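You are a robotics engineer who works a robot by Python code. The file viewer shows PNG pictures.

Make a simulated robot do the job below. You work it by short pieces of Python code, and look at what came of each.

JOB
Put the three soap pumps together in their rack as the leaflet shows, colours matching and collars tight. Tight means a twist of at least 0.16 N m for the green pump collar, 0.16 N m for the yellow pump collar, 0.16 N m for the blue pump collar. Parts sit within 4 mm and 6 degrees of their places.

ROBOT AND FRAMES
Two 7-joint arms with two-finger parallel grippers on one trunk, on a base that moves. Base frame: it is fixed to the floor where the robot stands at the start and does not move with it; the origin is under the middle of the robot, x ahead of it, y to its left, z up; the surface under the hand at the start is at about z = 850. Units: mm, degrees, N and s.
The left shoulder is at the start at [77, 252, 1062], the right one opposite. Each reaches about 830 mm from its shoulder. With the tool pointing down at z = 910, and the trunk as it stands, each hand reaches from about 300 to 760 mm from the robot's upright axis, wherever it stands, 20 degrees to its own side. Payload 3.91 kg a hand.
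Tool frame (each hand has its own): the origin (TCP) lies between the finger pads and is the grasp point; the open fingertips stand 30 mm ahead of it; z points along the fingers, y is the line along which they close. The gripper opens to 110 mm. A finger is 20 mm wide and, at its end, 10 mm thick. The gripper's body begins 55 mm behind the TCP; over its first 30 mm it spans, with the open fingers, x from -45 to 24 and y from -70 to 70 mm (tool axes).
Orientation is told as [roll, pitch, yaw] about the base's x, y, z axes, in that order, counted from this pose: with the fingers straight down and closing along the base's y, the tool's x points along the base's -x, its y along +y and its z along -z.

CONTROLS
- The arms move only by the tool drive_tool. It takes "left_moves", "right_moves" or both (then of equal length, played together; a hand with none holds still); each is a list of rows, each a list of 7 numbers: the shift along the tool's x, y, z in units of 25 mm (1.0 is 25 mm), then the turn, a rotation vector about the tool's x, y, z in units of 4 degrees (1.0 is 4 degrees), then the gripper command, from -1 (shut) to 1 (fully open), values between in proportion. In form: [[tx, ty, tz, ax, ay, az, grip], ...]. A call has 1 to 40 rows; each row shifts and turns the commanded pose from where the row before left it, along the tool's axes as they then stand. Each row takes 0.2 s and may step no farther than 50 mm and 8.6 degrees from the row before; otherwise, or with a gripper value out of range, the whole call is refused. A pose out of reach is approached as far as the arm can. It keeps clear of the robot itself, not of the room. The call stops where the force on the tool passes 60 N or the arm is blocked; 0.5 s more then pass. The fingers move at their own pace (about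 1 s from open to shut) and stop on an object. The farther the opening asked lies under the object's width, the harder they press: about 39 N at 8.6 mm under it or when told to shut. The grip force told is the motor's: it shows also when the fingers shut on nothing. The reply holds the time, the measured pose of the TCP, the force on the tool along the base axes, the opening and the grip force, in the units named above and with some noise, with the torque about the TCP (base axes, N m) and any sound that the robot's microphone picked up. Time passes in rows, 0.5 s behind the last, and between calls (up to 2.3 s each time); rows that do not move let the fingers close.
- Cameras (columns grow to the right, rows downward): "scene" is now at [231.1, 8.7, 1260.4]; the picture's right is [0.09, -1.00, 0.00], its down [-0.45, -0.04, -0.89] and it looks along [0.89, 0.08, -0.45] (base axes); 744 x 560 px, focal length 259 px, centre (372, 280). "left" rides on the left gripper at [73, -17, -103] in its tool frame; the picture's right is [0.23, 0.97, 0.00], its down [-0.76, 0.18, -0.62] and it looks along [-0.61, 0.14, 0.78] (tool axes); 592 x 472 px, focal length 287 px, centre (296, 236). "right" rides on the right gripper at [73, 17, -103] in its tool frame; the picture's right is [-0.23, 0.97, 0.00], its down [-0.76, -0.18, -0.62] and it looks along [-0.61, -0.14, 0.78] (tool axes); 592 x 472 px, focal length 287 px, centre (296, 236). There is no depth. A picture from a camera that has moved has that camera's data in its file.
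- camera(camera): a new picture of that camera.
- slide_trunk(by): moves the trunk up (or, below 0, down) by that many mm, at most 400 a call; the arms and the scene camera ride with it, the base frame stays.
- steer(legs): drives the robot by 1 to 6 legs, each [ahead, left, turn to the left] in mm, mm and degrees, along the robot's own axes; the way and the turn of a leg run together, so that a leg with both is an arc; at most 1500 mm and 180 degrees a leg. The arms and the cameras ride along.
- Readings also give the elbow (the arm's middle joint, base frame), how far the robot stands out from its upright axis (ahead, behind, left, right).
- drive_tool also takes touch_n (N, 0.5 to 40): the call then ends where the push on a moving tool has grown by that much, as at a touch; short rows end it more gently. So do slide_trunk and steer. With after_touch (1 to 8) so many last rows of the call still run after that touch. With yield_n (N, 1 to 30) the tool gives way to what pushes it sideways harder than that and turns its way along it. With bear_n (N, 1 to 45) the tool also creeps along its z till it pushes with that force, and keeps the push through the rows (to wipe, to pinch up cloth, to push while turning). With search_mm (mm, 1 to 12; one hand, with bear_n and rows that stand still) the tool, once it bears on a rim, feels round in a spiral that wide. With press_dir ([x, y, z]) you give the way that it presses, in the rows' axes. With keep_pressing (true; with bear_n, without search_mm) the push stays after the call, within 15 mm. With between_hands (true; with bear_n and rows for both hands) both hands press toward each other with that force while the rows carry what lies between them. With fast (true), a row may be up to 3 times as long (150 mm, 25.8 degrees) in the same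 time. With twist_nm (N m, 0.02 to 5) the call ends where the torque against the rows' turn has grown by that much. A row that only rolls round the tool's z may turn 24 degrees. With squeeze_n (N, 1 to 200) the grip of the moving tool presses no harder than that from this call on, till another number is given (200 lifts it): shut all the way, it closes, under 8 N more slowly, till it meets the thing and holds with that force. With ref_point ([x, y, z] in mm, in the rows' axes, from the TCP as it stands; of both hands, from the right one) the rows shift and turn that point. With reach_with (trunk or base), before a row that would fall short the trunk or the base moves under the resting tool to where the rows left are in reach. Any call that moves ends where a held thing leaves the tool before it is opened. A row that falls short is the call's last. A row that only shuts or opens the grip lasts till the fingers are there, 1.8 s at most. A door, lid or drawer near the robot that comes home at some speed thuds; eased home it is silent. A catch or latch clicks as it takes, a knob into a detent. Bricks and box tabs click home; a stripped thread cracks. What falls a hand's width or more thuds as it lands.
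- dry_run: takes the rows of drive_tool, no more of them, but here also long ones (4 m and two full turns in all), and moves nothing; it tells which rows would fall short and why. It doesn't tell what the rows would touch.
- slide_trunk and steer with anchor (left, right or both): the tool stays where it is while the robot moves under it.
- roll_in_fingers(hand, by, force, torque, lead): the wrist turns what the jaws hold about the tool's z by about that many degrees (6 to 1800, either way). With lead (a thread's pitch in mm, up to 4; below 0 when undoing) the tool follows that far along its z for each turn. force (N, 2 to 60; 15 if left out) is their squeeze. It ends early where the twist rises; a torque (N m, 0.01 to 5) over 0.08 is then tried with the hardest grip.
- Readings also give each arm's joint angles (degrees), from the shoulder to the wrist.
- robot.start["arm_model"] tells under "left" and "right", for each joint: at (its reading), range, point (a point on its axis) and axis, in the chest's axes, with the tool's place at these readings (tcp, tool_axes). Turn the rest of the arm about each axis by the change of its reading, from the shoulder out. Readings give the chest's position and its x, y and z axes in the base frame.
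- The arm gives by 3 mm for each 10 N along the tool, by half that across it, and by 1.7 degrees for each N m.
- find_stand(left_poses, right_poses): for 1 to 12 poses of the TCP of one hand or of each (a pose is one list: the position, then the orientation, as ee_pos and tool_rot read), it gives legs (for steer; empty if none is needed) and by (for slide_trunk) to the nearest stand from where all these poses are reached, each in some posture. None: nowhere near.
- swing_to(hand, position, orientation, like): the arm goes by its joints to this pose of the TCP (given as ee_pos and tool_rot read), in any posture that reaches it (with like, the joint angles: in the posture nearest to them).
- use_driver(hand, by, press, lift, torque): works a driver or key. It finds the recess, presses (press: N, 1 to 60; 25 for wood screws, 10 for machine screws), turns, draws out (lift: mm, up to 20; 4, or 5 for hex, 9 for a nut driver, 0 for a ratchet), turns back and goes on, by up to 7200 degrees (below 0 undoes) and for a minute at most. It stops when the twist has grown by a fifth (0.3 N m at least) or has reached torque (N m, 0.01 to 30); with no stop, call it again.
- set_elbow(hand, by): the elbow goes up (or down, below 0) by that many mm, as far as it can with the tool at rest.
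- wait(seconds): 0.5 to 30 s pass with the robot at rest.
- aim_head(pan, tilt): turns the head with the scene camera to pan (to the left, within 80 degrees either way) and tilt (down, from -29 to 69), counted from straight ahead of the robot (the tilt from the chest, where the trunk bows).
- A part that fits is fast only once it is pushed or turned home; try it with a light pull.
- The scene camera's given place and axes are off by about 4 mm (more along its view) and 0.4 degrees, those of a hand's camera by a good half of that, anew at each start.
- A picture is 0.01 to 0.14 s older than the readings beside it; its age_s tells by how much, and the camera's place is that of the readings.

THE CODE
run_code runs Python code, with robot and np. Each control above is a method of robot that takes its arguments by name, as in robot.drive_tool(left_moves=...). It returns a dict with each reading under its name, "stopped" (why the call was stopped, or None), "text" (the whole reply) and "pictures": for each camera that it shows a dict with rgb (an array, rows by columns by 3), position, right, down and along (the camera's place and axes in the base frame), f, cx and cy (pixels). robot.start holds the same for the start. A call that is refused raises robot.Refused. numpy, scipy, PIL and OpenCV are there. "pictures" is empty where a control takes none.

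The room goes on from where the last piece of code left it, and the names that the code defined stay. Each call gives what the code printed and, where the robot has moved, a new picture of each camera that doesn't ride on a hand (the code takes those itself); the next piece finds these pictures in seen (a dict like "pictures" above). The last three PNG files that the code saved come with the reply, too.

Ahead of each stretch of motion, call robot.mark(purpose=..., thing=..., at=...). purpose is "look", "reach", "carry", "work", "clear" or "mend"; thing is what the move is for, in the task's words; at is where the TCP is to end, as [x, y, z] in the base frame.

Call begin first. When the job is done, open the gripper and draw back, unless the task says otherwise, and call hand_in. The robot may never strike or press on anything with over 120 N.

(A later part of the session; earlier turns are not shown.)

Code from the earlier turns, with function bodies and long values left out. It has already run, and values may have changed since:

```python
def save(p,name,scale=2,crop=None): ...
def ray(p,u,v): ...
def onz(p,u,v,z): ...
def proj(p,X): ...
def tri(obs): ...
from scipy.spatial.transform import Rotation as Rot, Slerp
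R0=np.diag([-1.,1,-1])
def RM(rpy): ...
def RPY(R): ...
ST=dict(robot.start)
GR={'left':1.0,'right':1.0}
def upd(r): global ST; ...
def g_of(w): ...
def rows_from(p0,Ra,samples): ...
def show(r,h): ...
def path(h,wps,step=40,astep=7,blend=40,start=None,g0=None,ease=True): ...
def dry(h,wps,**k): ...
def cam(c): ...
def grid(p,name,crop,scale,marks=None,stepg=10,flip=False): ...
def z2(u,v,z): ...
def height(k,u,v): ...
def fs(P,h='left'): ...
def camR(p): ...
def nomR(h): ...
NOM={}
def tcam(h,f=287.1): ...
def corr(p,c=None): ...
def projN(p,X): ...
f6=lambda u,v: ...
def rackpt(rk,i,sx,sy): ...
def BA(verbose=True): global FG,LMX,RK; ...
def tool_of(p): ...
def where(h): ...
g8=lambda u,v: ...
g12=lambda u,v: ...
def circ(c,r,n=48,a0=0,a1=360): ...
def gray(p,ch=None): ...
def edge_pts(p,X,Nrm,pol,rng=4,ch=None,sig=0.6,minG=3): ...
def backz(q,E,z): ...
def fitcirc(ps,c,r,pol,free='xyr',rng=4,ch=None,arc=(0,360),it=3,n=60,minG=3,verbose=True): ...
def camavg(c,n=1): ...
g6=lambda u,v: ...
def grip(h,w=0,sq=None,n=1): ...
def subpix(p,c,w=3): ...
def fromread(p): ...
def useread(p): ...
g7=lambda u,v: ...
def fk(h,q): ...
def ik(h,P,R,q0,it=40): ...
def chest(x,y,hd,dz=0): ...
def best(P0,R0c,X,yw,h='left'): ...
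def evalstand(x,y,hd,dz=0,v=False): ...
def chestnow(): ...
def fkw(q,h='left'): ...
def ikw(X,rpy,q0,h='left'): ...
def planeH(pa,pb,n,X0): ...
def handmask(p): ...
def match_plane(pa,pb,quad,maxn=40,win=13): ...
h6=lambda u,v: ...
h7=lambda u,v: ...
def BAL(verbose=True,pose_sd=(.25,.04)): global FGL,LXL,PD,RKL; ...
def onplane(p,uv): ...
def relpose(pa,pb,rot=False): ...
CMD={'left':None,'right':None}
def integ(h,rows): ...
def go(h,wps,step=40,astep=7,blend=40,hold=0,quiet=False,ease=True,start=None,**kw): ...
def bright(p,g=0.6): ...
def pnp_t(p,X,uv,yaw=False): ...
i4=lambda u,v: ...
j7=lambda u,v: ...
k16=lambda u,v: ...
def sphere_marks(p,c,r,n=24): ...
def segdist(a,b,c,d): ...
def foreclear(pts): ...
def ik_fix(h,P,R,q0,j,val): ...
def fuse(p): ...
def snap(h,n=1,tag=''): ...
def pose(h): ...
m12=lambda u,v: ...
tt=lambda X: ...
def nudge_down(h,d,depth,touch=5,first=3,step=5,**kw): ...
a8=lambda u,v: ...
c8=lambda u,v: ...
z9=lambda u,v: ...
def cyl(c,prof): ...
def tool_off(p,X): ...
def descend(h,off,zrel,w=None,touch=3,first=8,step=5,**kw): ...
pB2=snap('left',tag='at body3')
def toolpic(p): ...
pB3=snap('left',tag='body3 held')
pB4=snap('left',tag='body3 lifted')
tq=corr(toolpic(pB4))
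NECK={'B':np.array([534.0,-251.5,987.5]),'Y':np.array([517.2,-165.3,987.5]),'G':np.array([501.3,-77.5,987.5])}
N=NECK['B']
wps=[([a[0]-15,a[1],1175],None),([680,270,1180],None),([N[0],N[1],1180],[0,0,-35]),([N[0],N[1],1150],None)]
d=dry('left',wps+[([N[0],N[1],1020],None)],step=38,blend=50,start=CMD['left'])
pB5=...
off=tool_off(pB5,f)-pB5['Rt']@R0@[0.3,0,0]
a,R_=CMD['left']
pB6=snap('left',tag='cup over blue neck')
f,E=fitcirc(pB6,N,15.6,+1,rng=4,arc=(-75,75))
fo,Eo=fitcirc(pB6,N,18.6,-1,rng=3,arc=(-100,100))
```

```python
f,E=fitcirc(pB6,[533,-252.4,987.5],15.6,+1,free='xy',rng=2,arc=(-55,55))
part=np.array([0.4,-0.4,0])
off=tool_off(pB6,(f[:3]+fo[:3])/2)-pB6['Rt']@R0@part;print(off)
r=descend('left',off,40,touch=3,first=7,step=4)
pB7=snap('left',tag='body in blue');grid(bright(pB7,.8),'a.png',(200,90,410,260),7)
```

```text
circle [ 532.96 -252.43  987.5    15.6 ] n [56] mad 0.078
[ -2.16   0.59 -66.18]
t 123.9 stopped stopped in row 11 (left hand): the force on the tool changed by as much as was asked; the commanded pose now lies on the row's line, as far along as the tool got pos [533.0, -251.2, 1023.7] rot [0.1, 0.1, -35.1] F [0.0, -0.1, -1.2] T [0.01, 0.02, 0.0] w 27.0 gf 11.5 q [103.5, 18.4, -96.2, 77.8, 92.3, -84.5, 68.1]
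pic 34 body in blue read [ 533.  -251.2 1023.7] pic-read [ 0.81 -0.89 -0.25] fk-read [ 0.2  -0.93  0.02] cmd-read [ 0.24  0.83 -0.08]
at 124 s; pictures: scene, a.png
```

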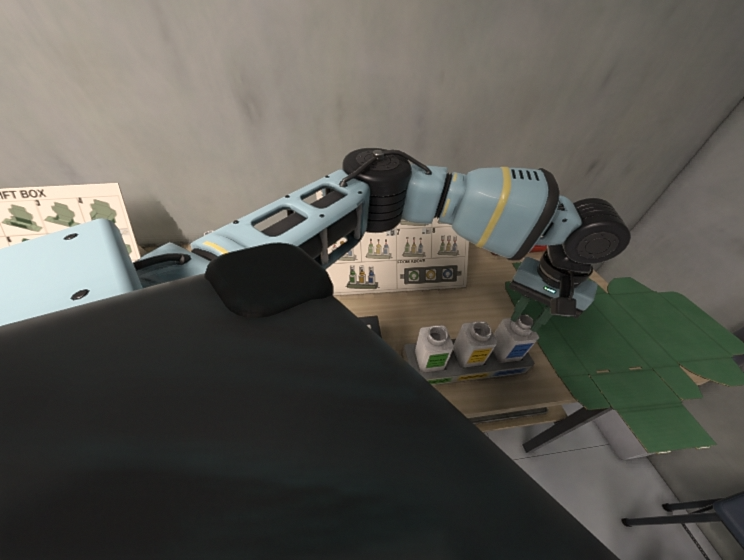

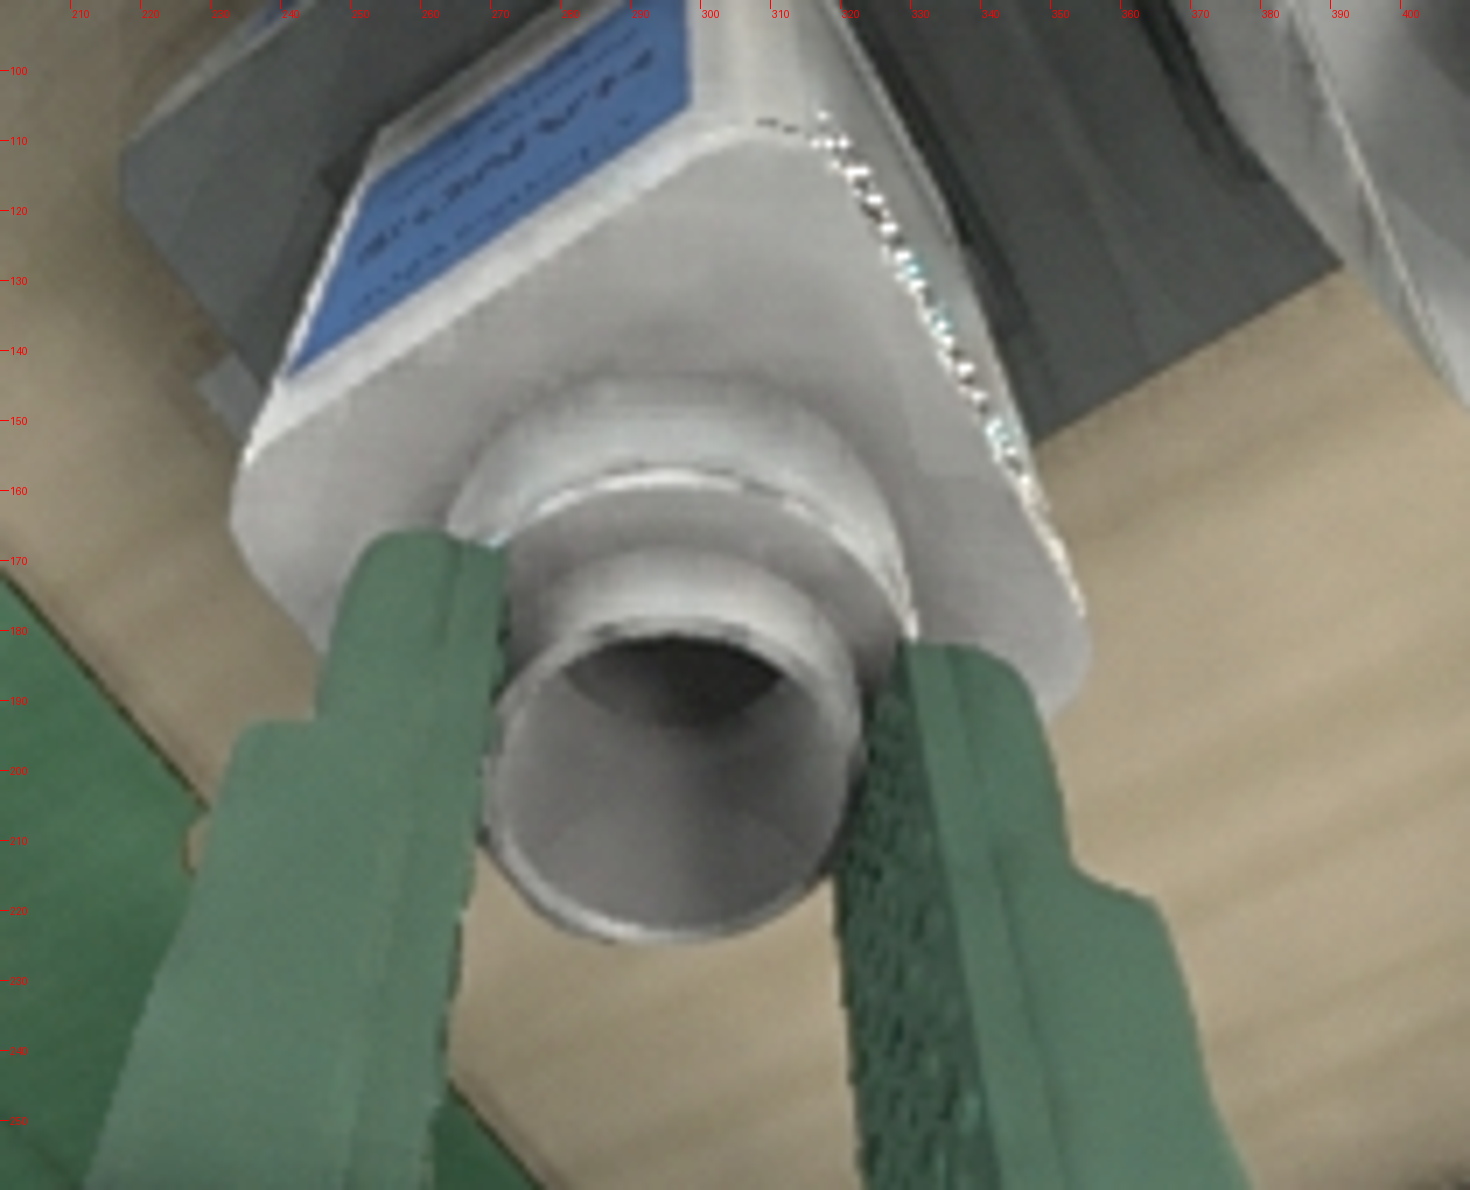

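```python
CPOS={'B':CMD['left'][0].copy()}
def leave_and_hover(what,nxt,open_w,up,via,X,yaw,zh,w,zg,above=35):
    a,R_=CMD['left']
    wps=[([a[0],a[1],up],None,g_of(open_w))]+via+[([X[0],X[1],zh+above],[0,0,yaw],g_of(w)),([X[0],X[1],zh],None)]
    d=dry('left',wps,step=40,astep=8,blend=45,start=CMD['left'])
    if 'every row' not in d['text']: return None
    robot.mark(purpose='clear',thing=what,at=[float(a[0]),float(a[1]),float(up)])
    grip('left',open_w,sq=200)
    robot.mark(purpose='reach',thing=nxt,at=[float(X[0]),float(X[1]),float(zg)])
    r=go('left',wps,step=40,astep=8,blend=45,start=CMD['left'],hold=2)
    return snap('left',tag='hover '+nxt)
def fit_rim(p,X):
    f,E=fitcirc(p,[X[0],X[1],995.5],12.1,+1,free='xyr',rng=5)
    f,E=fitcirc(p,f[:3],12.1,+1,free='xyr',rng=2)
    grid(bright(p,.8),'a.png',(200,70,400,240),6,marks=E)
    return f,len(E[0])
p=leave_and_hover('pump body in the blue bottle','pump body for the yellow bottle',40,1075,[([690,300,1090],None)],(814,437.5),-35,1040,42,1015)
f,n=fit_rim(p,(814,437.5));print(tool_off(p,f))
```

```text
23 every row is in reach
t 124.4 stopped None pos [532.9, -251.2, 1023.7] rot [0.1, 0.1, -35.1] F [0.1, 0.0, 0.7] T [-0.02, 0.0, -0.03] w 40.3 gf 0.0 q [103.5, 18.4, -96.2, 77.8, 92.3, -84.5, 68.1]
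t 129.5 stopped None pos [814.8, 435.2, 1039.6] rot [0.0, 0.2, -35.2] F [0.8, -0.2, -0.1] T [0.02, 0.01, -0.02] w 41.1 gf 0.1 q [105.5, 97.5, -93.2, 66.3, 89.9, -89.3, -22.5]
pic 35 hover pump body for the yellow bottle read [ 814.8  435.2 1039.6] pic-read [ 1.28 -0.25 -0.47] fk-read [ 0.24 -0.8  -0.64] cmd-read [-0.8  2.3  0.4]
circle [812.37 439.71 995.5   11.98] n [55] mad 0.088
circle [812.39 439.7  995.5   11.99] n [49] mad 0.071
[ -2.91   4.85 -43.73]
at 130 s; pictures: scene, a.png
```

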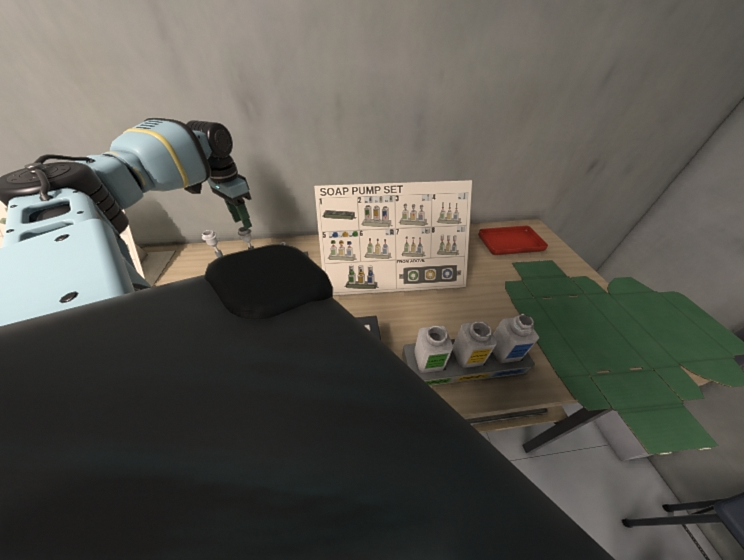

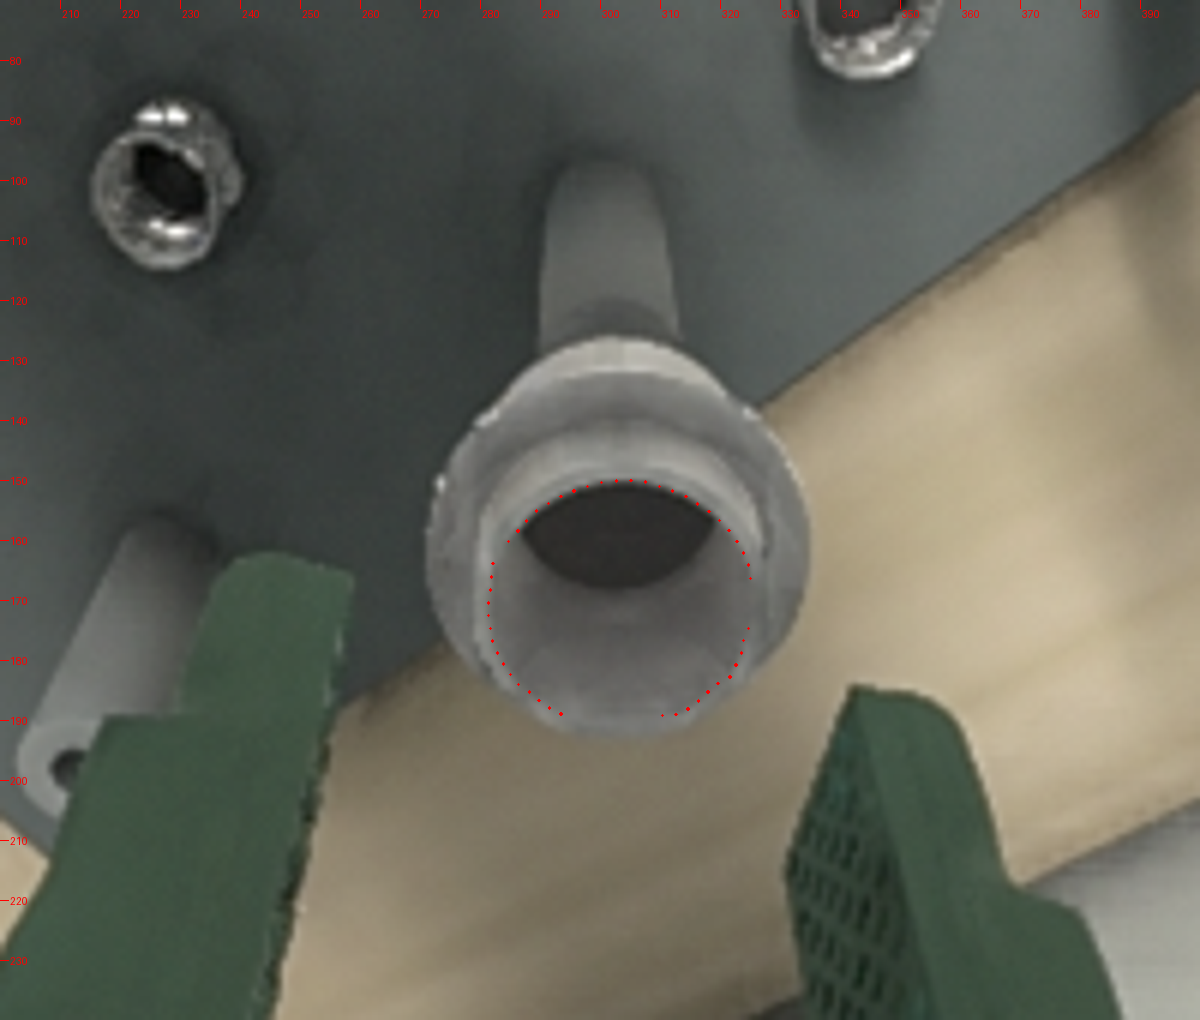

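```python
for i in range(2):
    upd(robot.wait(seconds=0.7));p=snap('left',tag='settle');f,n=fit_rim(p,(812.4,439.7));print(tool_off(p,f),ST['chest position'],ST['chest axes'])
```

```text
pic 36 settle read [ 814.7  435.  1039.8] pic-read [ 1.22 -0.13 -0.45] fk-read [ 0.23 -0.6  -0.84] cmd-read [-0.7  2.5  0.2]
circle [813.03 439.52 995.5   12.02] n [54] mad 0.054
circle [813.03 439.53 995.5   12.01] n [53] mad 0.052
[ -2.15   4.77 -43.87] [98.4, 54.4, 1240.4] [[0.7016, -0.6756, -0.2266], [0.6937, 0.7203, 0.0], [0.1632, -0.1572, 0.974]]
pic 37 settle read [ 814.7  435.  1039.8] pic-read [ 1.23 -0.13 -0.44] fk-read [ 0.33 -0.6  -0.84] cmd-read [-0.7  2.5  0.2]
circle [813.03 439.51 995.5   12.03] n [55] mad 0.051
circle [813.04 439.51 995.5   12.03] n [53] mad 0.048
[ -2.18   4.75 -43.87] [98.5, 54.4, 1240.4] [[0.7016, -0.6756, -0.2266], [0.6937, 0.7203, 0.0], [0.1632, -0.1572, 0.974]]
at 131 s; pictures: scene, a.png
```

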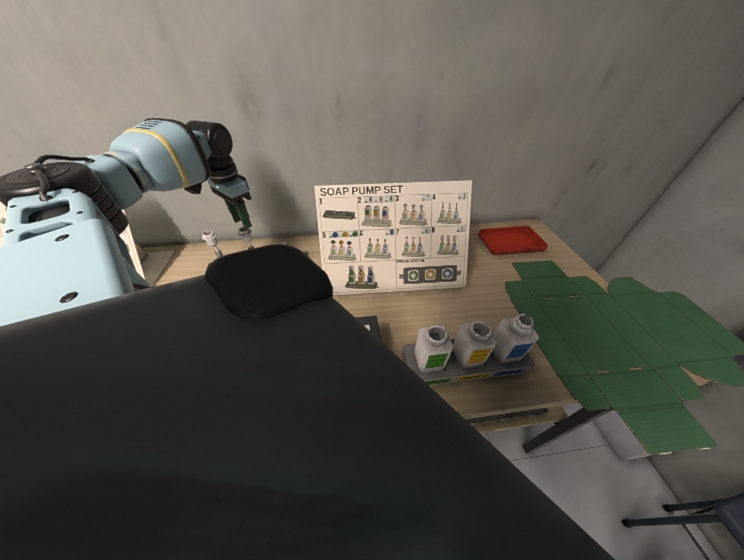

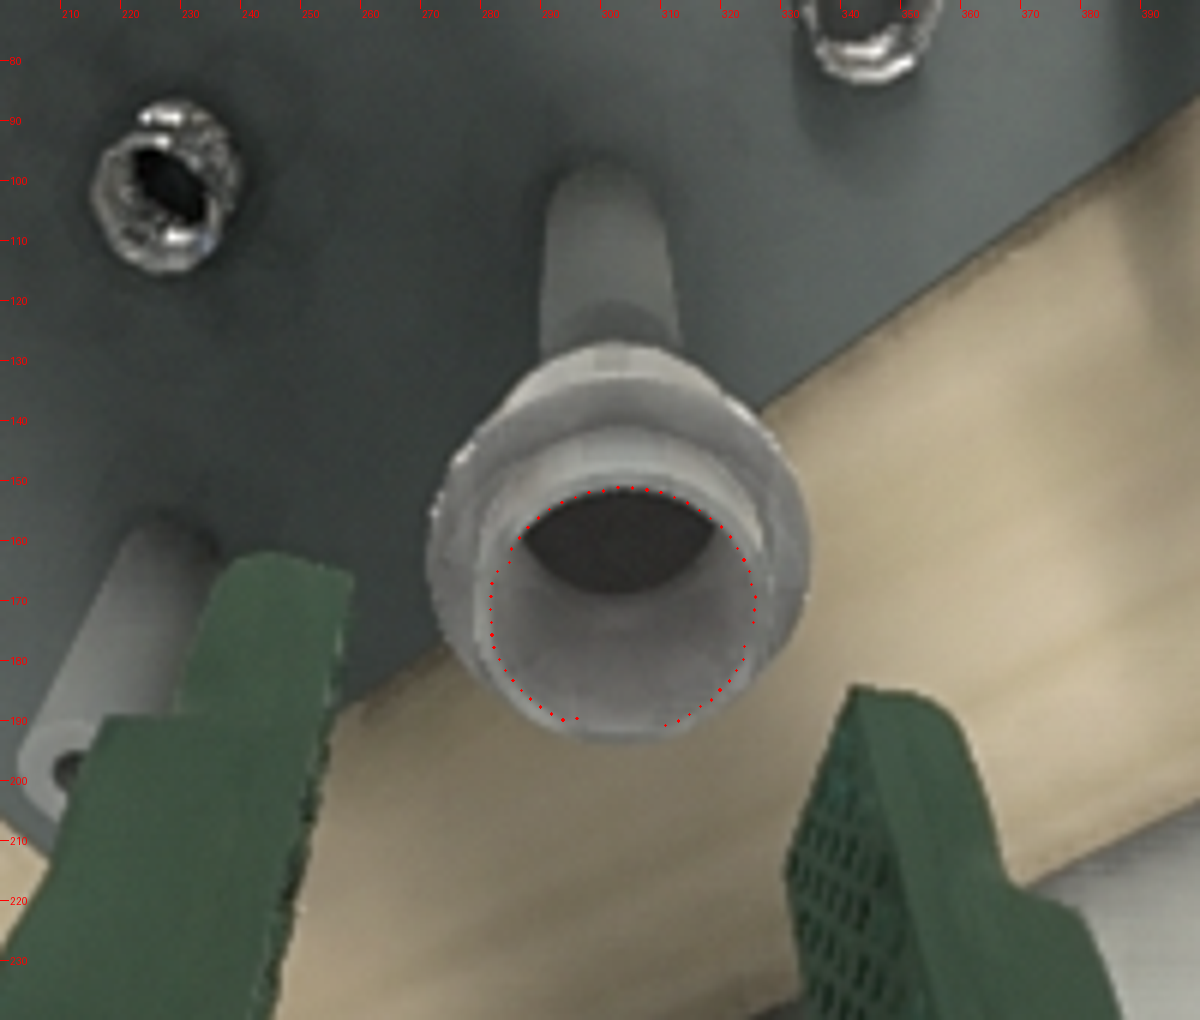

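```python
def pick_body(p,f):
    off=tool_off(p,f)
    res=CMD['left'][0]-p['tcp'];print('lag',res)
    off[:2]-=0.3*res[:2]
    r=descend('left',off,p['tcp'][2]-1016,w=37,touch=2.5,first=10,step=3.5)
    if r['stopped'] and pose('left')[0][2]>1018.5: return None
    grip('left',0,sq=14)
    q=snap('left',tag='body held');g,E=fitcirc(toolpic(q),[0,0,-20],12,+1,free='xy',rng=4);g,E=fitcirc(toolpic(q),g[:3],12,+1,free='xy',rng=2)
    grid(bright(q,.8),'a.png',(230,100,380,240),7,marks=E)
    return g
g=pick_body(p,f)
```

```text
lag [-1.22  2.74  0.63]
t 132.7 stopped None pos [813.7, 439.8, 1015.6] rot [0.0, 0.2, -35.2] F [0.1, 0.2, -0.4] T [-0.02, 0.0, -0.03] w 37.3 gf 0.1 q [103.4, 97.9, -96.2, 66.0, 92.2, -84.8, -23.2]
t 134.0 stopped None pos [813.8, 439.2, 1016.8] rot [0.0, 0.2, -35.2] F [-0.4, 0.0, 0.4] T [-0.02, -0.02, 0.0] w 27.3 gf 11.9 q [103.4, 97.9, -96.0, 66.1, 92.2, -85.0, -23.2]
pic 38 body held read [ 813.8  439.2 1016.8] pic-read [-0.29 -0.21 -1.31] fk-read [-1.56  0.69 -0.95] cmd-read [-1.61  2.23 -0.17]
circle [ -0.38  -0.68 -20.    12.  ] n [41] mad 0.07
circle [ -0.38  -0.71 -20.    12.  ] n [37] mad 0.058
at 134 s; pictures: scene, a.png
```

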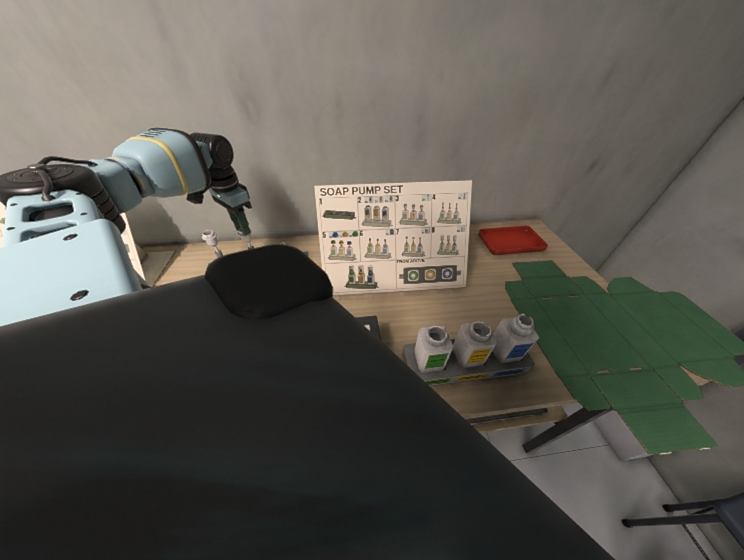

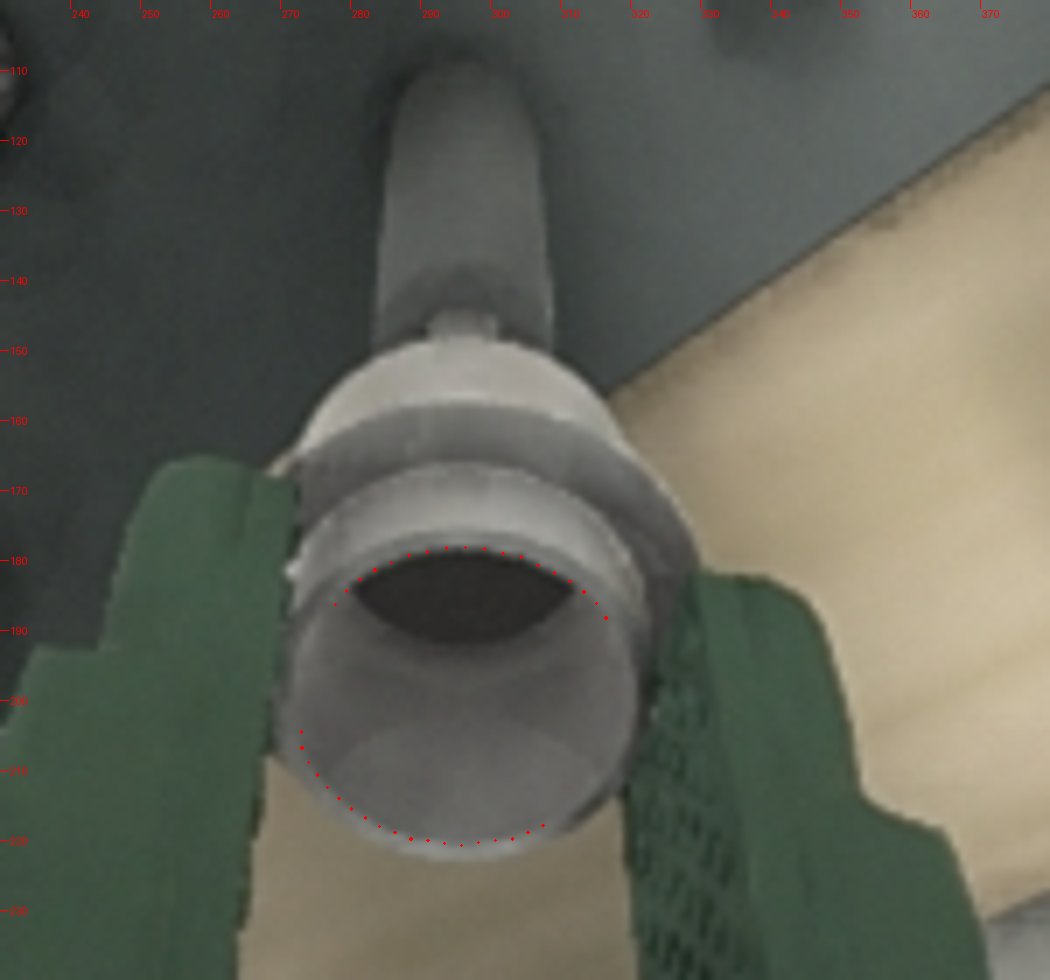

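```python
fy,E=fitcirc(pB5,[517,-165,989],15.6,+1,rng=4);NECK['Y']=np.array([fy[0],fy[1],989]);NECK['B']=np.array([533,-252.2,989]);NECK['G'][2]=989
def carry_body(k,g,name):
    a,R_=CMD['left'];N=NECK[k]-R_@R0@[g[0],0,0]+[0.3,1.0,0]
    wps=[([a[0],a[1],1110],None),([a[0]-15,a[1]-10,1178],None),([670,270,1182],None),([N[0],N[1],1185],[0,0,-35]),([N[0],N[1],1056],None)]
    d=dry('left',wps,step=36,blend=32,start=CMD['left'])
    if 'every row' not in d['text']: return
    robot.mark(purpose='carry',thing='pump body for the %s bottle'%name,at=[float(N[0]),float(N[1]),1023])
    rows=path('left',wps[:1],step=14,start=CMD['left'],ease=False)+path('left',wps[1:4]+[([N[0],N[1],1150],None)],step=38,blend=30,start=(np.array(wps[0][0]),R_),ease=False)
    rows+=path('left',wps[4:],step=17,start=(np.array([N[0],N[1],1150]),RM([0,0,-35])))
    return play('left',rows+[[0,0,0,0,0,0,-1]]*3)
def play(h,rows,**kw):
    while rows:
        part,rows=rows[:40],rows[40:]
        r=upd(robot.drive_tool(**{h+'_moves':part},**kw));GR[h]=part[-1][6];integ(h,part)
        if r['stopped']:
            CMD[h]=(np.array([CMD[h][0][0],CMD[h][0][1],pose(h)[0][2]]),CMD[h][1]);break
    show(r,h);return r
def neck_off(k,g):
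    p=snap('left',tag='cup over neck '+k);N=NECK[k]
    f,E=fitcirc(p,N,15.5,+1,free='xy',rng=6,arc=(-55,55));f,E=fitcirc(p,f[:3],15.5,+1,free='xy',rng=2,arc=(-55,55));fo,Eo=fitcirc(p,f[:3],18.7,-1,free='xy',rng=2,arc=(-100,100))
    grid(bright(p,.8),'a.png',(220,90,390,240),7,marks=E+Eo)
    off=tool_off(p,(f[:3]+fo[:3])/2)-p['Rt']@R0@[g[0],-0.4,0];print('off',off);return off,f
r=carry_body('Y',g,'yellow')
off,f=neck_off('Y',g)
```

```text
circle [ 516.84 -165.01  989.     15.71] n [58] mad 0.097
29 every row is in reach
t 141.9 stopped None pos [517.3, -166.9, 1054.9] rot [0.0, 0.1, -35.2] F [0.6, 0.7, 0.5] T [0.03, 0.06, 0.03] w 27.0 gf 11.6 q [102.3, 32.4, -88.6, 101.1, 90.0, -91.3, 77.4]
pic 39 cup over neck Y read [ 517.3 -166.9 1054.9] pic-read [-2.04 -0.75 -1.62] fk-read [-1.28 -0.98  0.38] cmd-read [0.16 2.67 1.1 ]
circle [ 515.69 -165.86  989.     15.5 ] n [60] mad 0.142
circle [ 515.69 -165.86  989.     15.5 ] n [60] mad 0.142
circle [ 515.48 -165.66  989.     18.7 ] n [45] mad 0.098
off [ -0.06   1.82 -65.48]
at 142 s; pictures: scene, a.png
```

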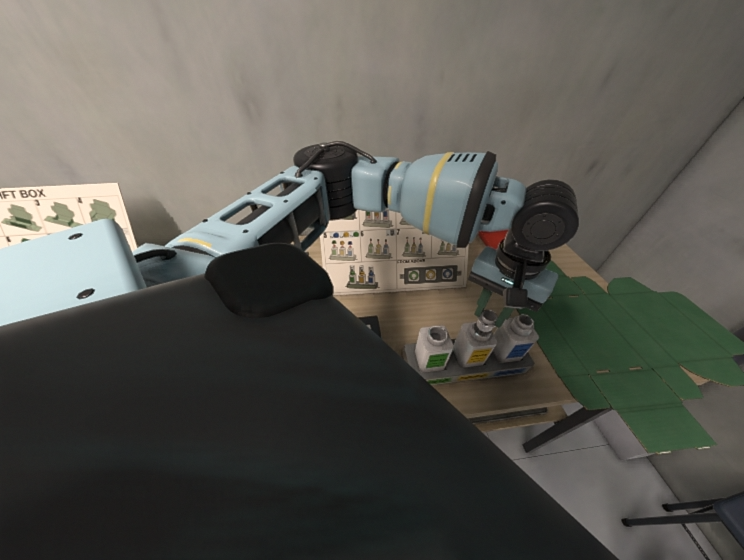

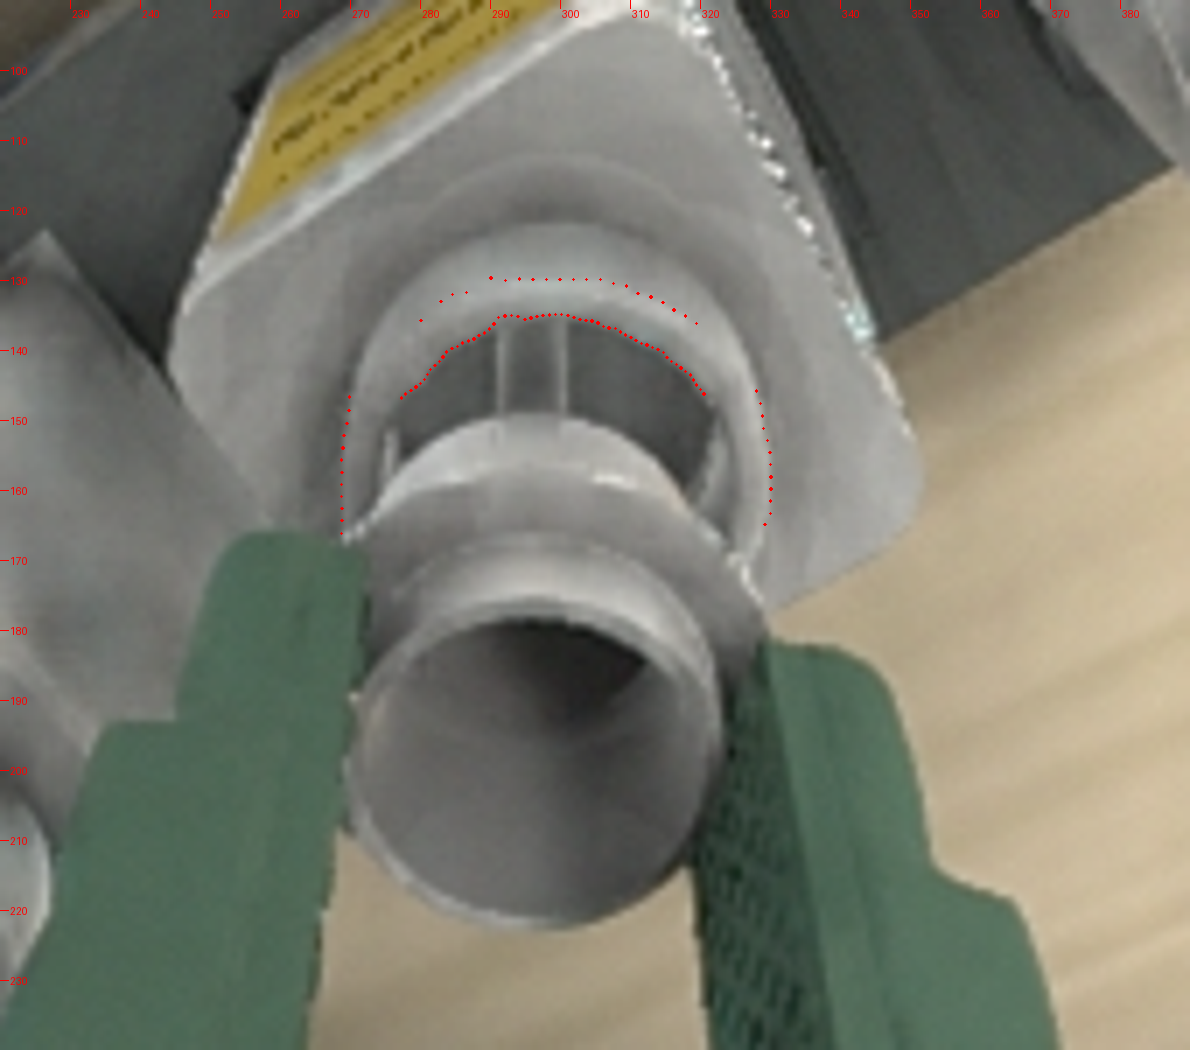

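```python
r=descend('left',off+[0.15,0.2,0],40,touch=3,first=7,step=4)
p=snap('left',tag='body in yellow');grid(bright(p,.8),'a.png',(200,90,410,260),5)
def resync(p,k=0.7):
    a,R=CMD['left'];CMD['left']=(a+k*(p['tcp']-a),Rot.from_matrix([R,p['Rt']]).mean([1-k*.5,k*.5]).as_matrix())
resync(p);print(p['tcp'])
```

```text
t 144.7 stopped stopped in row 11 (left hand): the force on the tool changed by as much as was asked; the commanded pose now lies on the row's line, as far along as the tool got pos [515.6, -163.6, 1024.8] rot [0.0, 0.1, -35.2] F [0.4, 0.5, 0.7] T [0.01, 0.0, 0.01] w 27.0 gf 12.1 q [99.3, 32.9, -89.8, 101.8, 87.0, -89.0, 77.6]
pic 40 body in yellow read [ 515.6 -163.6 1024.8] pic-read [ 0.23 -0.63 -0.85] fk-read [-0.46 -0.86  0.5 ] cmd-read [ 1.94  1.39 -0.11]
[ 515.52 -164.1  1024.69]
at 145 s; pictures: scene, a.png
```

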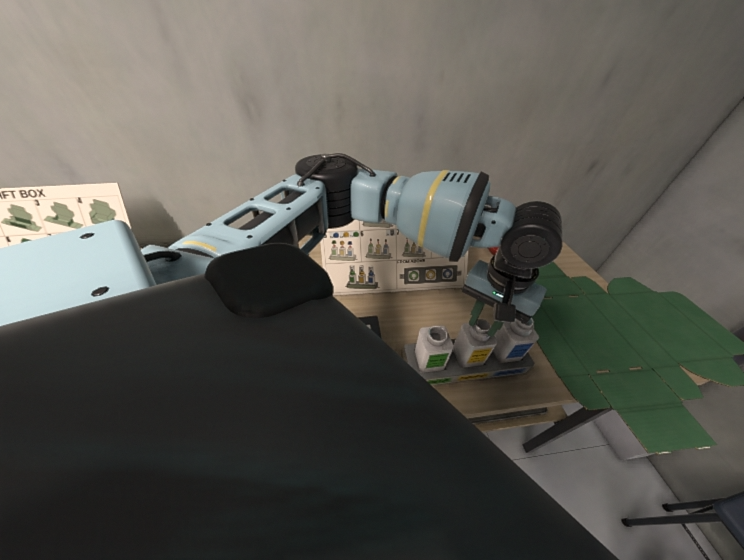

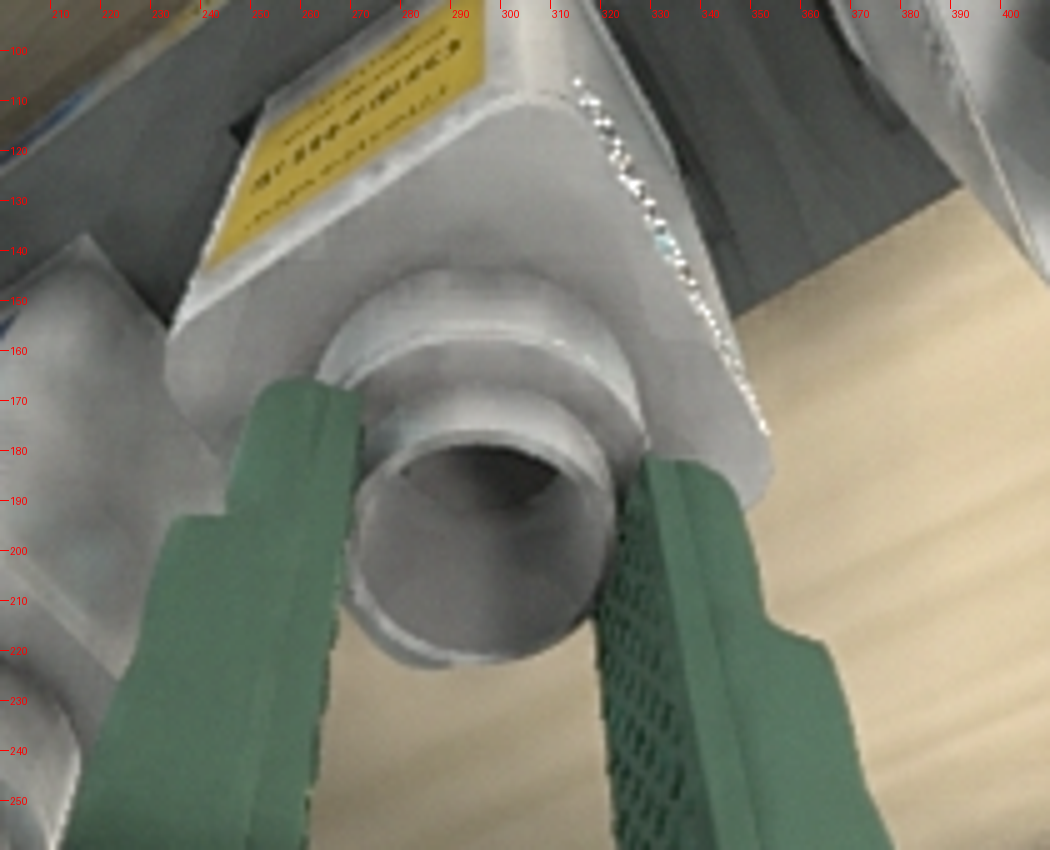

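```python
NECK['Y']=np.array([515.7,-165.0,989.5])
def leave_and_hover(what,nxt,open_w,up,via,X,yaw,zh,w,zg,above=45):
    a,R_=CMD['left']
    wps=[([a[0],a[1],up],None,g_of(open_w))]+via+[([X[0],X[1],zh+above],[0,0,yaw],g_of(w)),([X[0],X[1],zh],None)]
    d=dry('left',wps,step=40,astep=8,blend=40,start=CMD['left'])
    if 'every row' not in d['text']: return None
    robot.mark(purpose='clear',thing=what,at=[float(a[0]),float(a[1]),float(up)])
    grip('left',open_w,sq=200)
    robot.mark(purpose='reach',thing=nxt,at=[float(X[0]),float(X[1]),float(zg)])
    r=go('left',wps,step=40,astep=8,blend=40,start=CMD['left'],hold=3)
    return snap('left',tag='hover '+nxt)
p=leave_and_hover('pump body in the yellow bottle','pump body for the green bottle',40,1075,[([660,330,1095],None)],(788.5,529),-35,1040,44,1015)
pB8=p
f,n=fit_rim(p,(788.5,529));print(tool_off(p,f));save(p,'b.png',2.5)
if n>40 and np.hypot(*tool_off(p,f)[:2])<6 and abs(f[3]-12.05)<.3:
    resync(p,1.0);g=pick_body(p,f)
```

```text
23 every row is in reach
t 145.2 stopped None pos [515.5, -163.6, 1024.8] rot [0.0, 0.0, -35.2] F [0.7, -1.0, 0.2] T [0.02, 0.0, -0.01] w 40.1 gf 0.0 q [99.3, 32.9, -89.8, 101.8, 87.0, -89.0, 77.6]
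t 150.5 stopped None pos [792.3, 528.4, 1040.6] rot [-0.2, 0.1, -35.4] F [-0.3, -0.3, 0.5] T [0.01, -0.02, 0.02] w 44.1 gf 0.1 q [100.3, 102.2, -91.1, 56.9, 92.0, -88.0, -36.6]
pic 41 hover pump body for the green bottle read [ 792.3  528.4 1040.6] pic-read [-0.36 -0.65  0.49] fk-read [-0.94  0.97 -0.5 ] cmd-read [-3.8  0.6 -0.6]
circle [788.32 531.08 995.5   11.99] n [60] mad 0.051
circle [788.32 531.08 995.5   12.  ] n [59] mad 0.049
[ -3.55   2.57 -45.1 ]
lag [0. 0. 0.]
t 152.5 stopped None pos [787.1, 530.1, 1014.5] rot [0.0, -0.2, -35.3] F [-0.3, -0.1, -0.2] T [-0.04, 0.02, -0.02] w 37.4 gf 0.1 q [101.3, 103.7, -95.8, 58.8, 94.3, -83.8, -36.6]
t 153.8 stopped None pos [787.3, 530.0, 1014.4] rot [0.0, -0.2, -35.3] F [0.3, 0.7, 0.0] T [-0.04, -0.02, -0.03] w 27.3 gf 11.3 q [101.3, 103.7, -95.9, 58.8, 94.3, -83.7, -36.6]
pic 42 body held read [ 787.3  530.  1014.4] pic-read [ 0.72 -0.11  0.69] fk-read [-0.66  2.03  1.48] cmd-read [1.02 1.08 1.6 ]
circle [  1.65  -0.66 -20.    12.  ] n [46] mad 0.062
circle [  1.65  -0.66 -20.    12.  ] n [42] mad 0.054
at 154 s; pictures: scene, b.png, a.png
```

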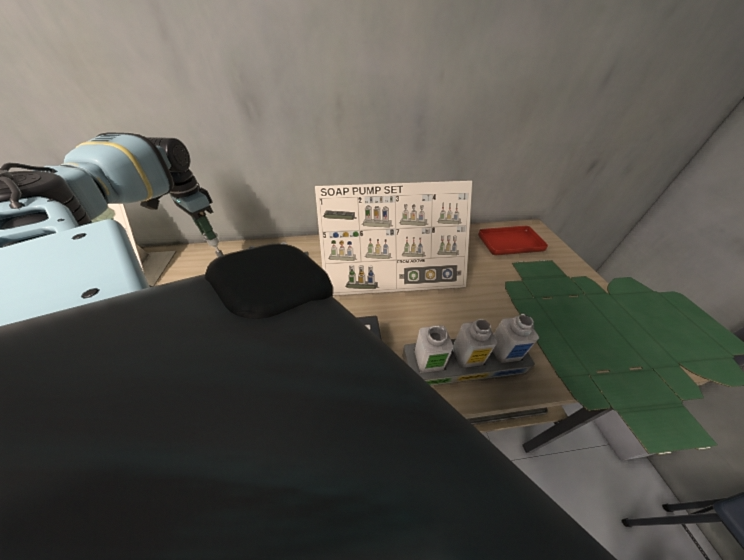

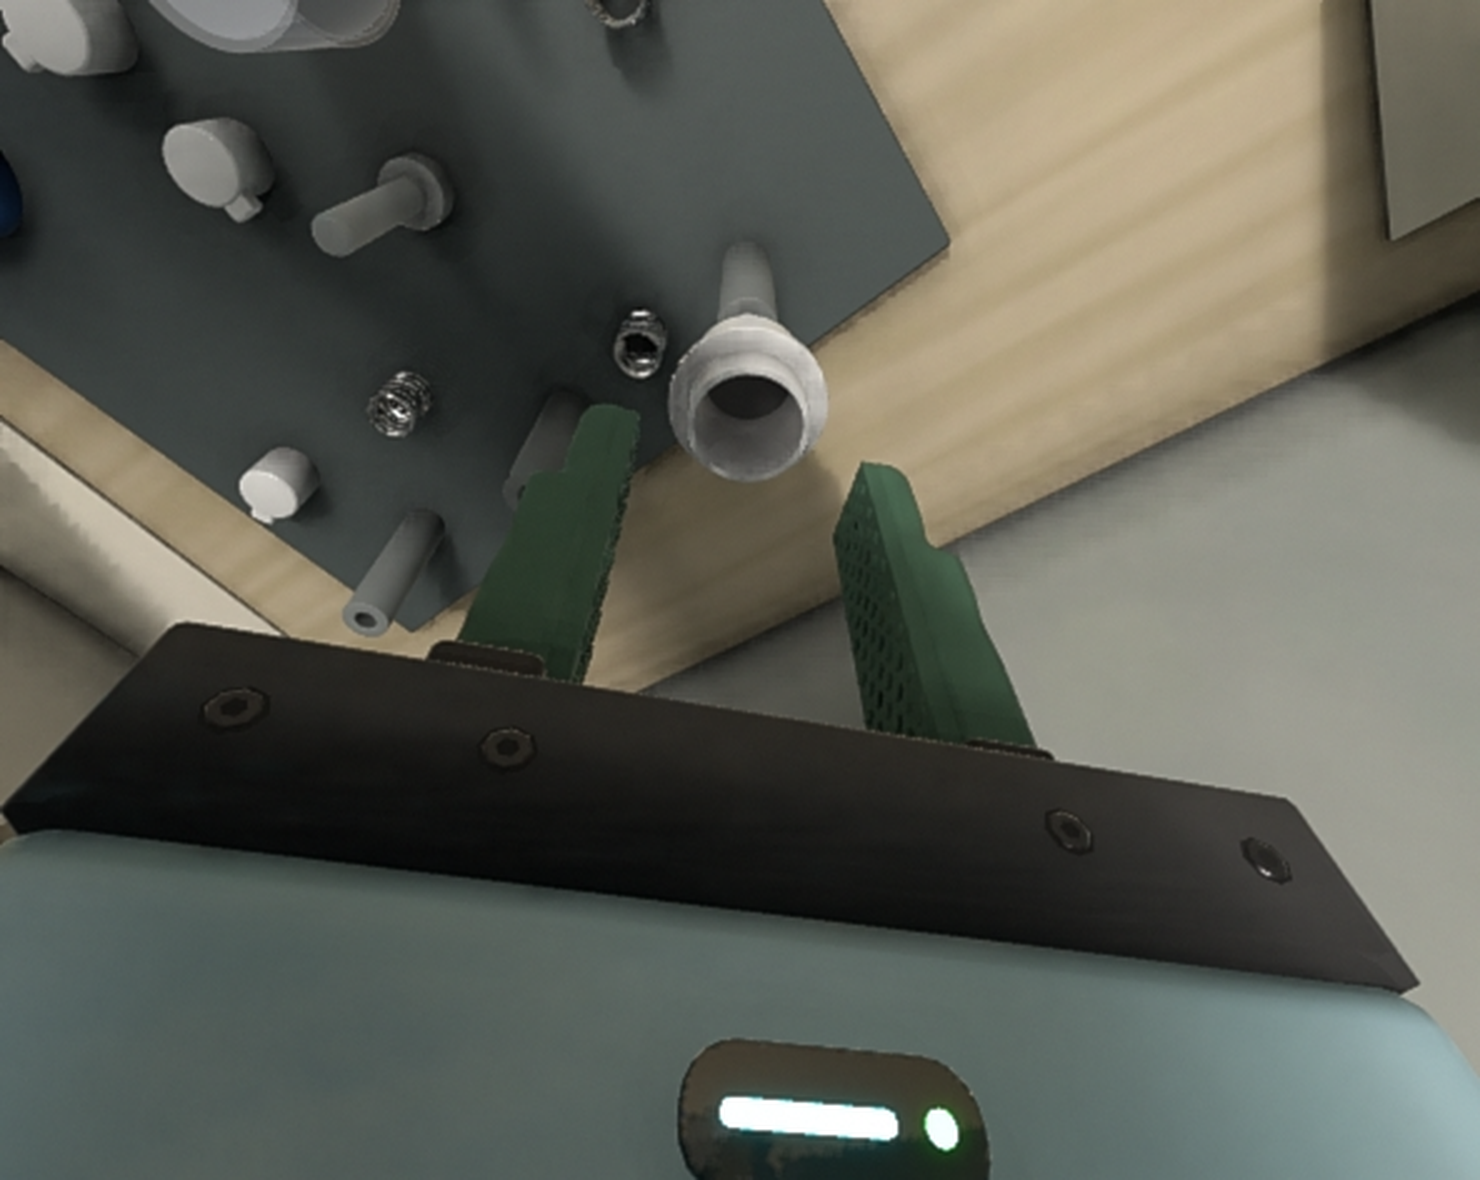

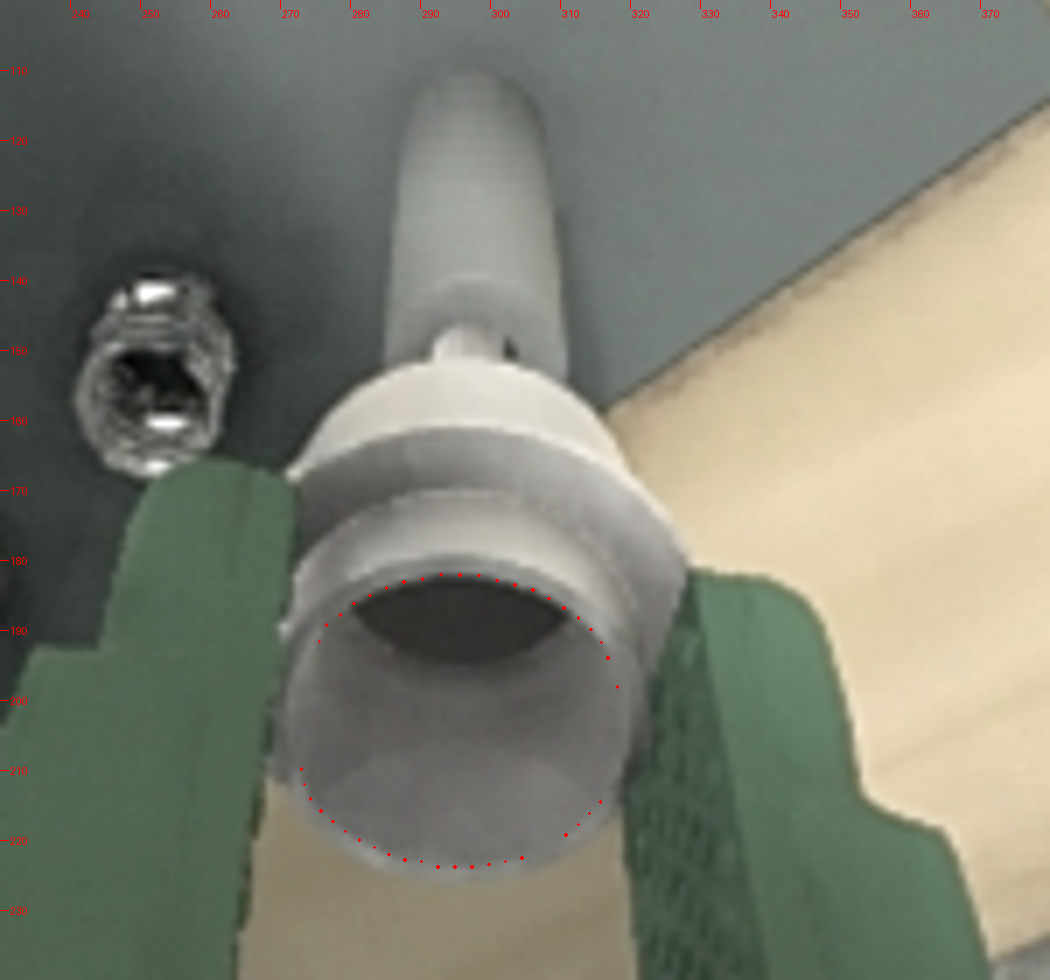

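```python
NECK['G']=np.array([500.3,-77.5,989.5]);g[0]=1.3
r=carry_body('G',g,'green')
off,f=neck_off('G',g)
```

```text
28 every row is in reach
t 161.7 stopped None pos [500.9, -78.7, 1053.7] rot [0.2, -0.1, -34.7] F [0.1, -0.1, -0.1] T [-0.03, 0.02, 0.0] w 27.3 gf 11.2 q [100.2, 45.9, -86.0, 120.8, 89.5, -93.0, 84.0]
pic 43 cup over neck G read [ 500.9  -78.7 1053.7] pic-read [-0.47 -0.21  1.66] fk-read [-0.01  0.76  2.07] cmd-read [-1.36  2.95  2.3 ]
circle [500.53 -77.47 989.5   15.5 ] n [60] mad 0.047
circle [500.53 -77.47 989.5   15.5 ] n [60] mad 0.047
circle [500.42 -77.32 989.5   18.7 ] n [53] mad 0.149
off [ -1.11   2.19 -65.44]
at 162 s; pictures: scene, a.png
```

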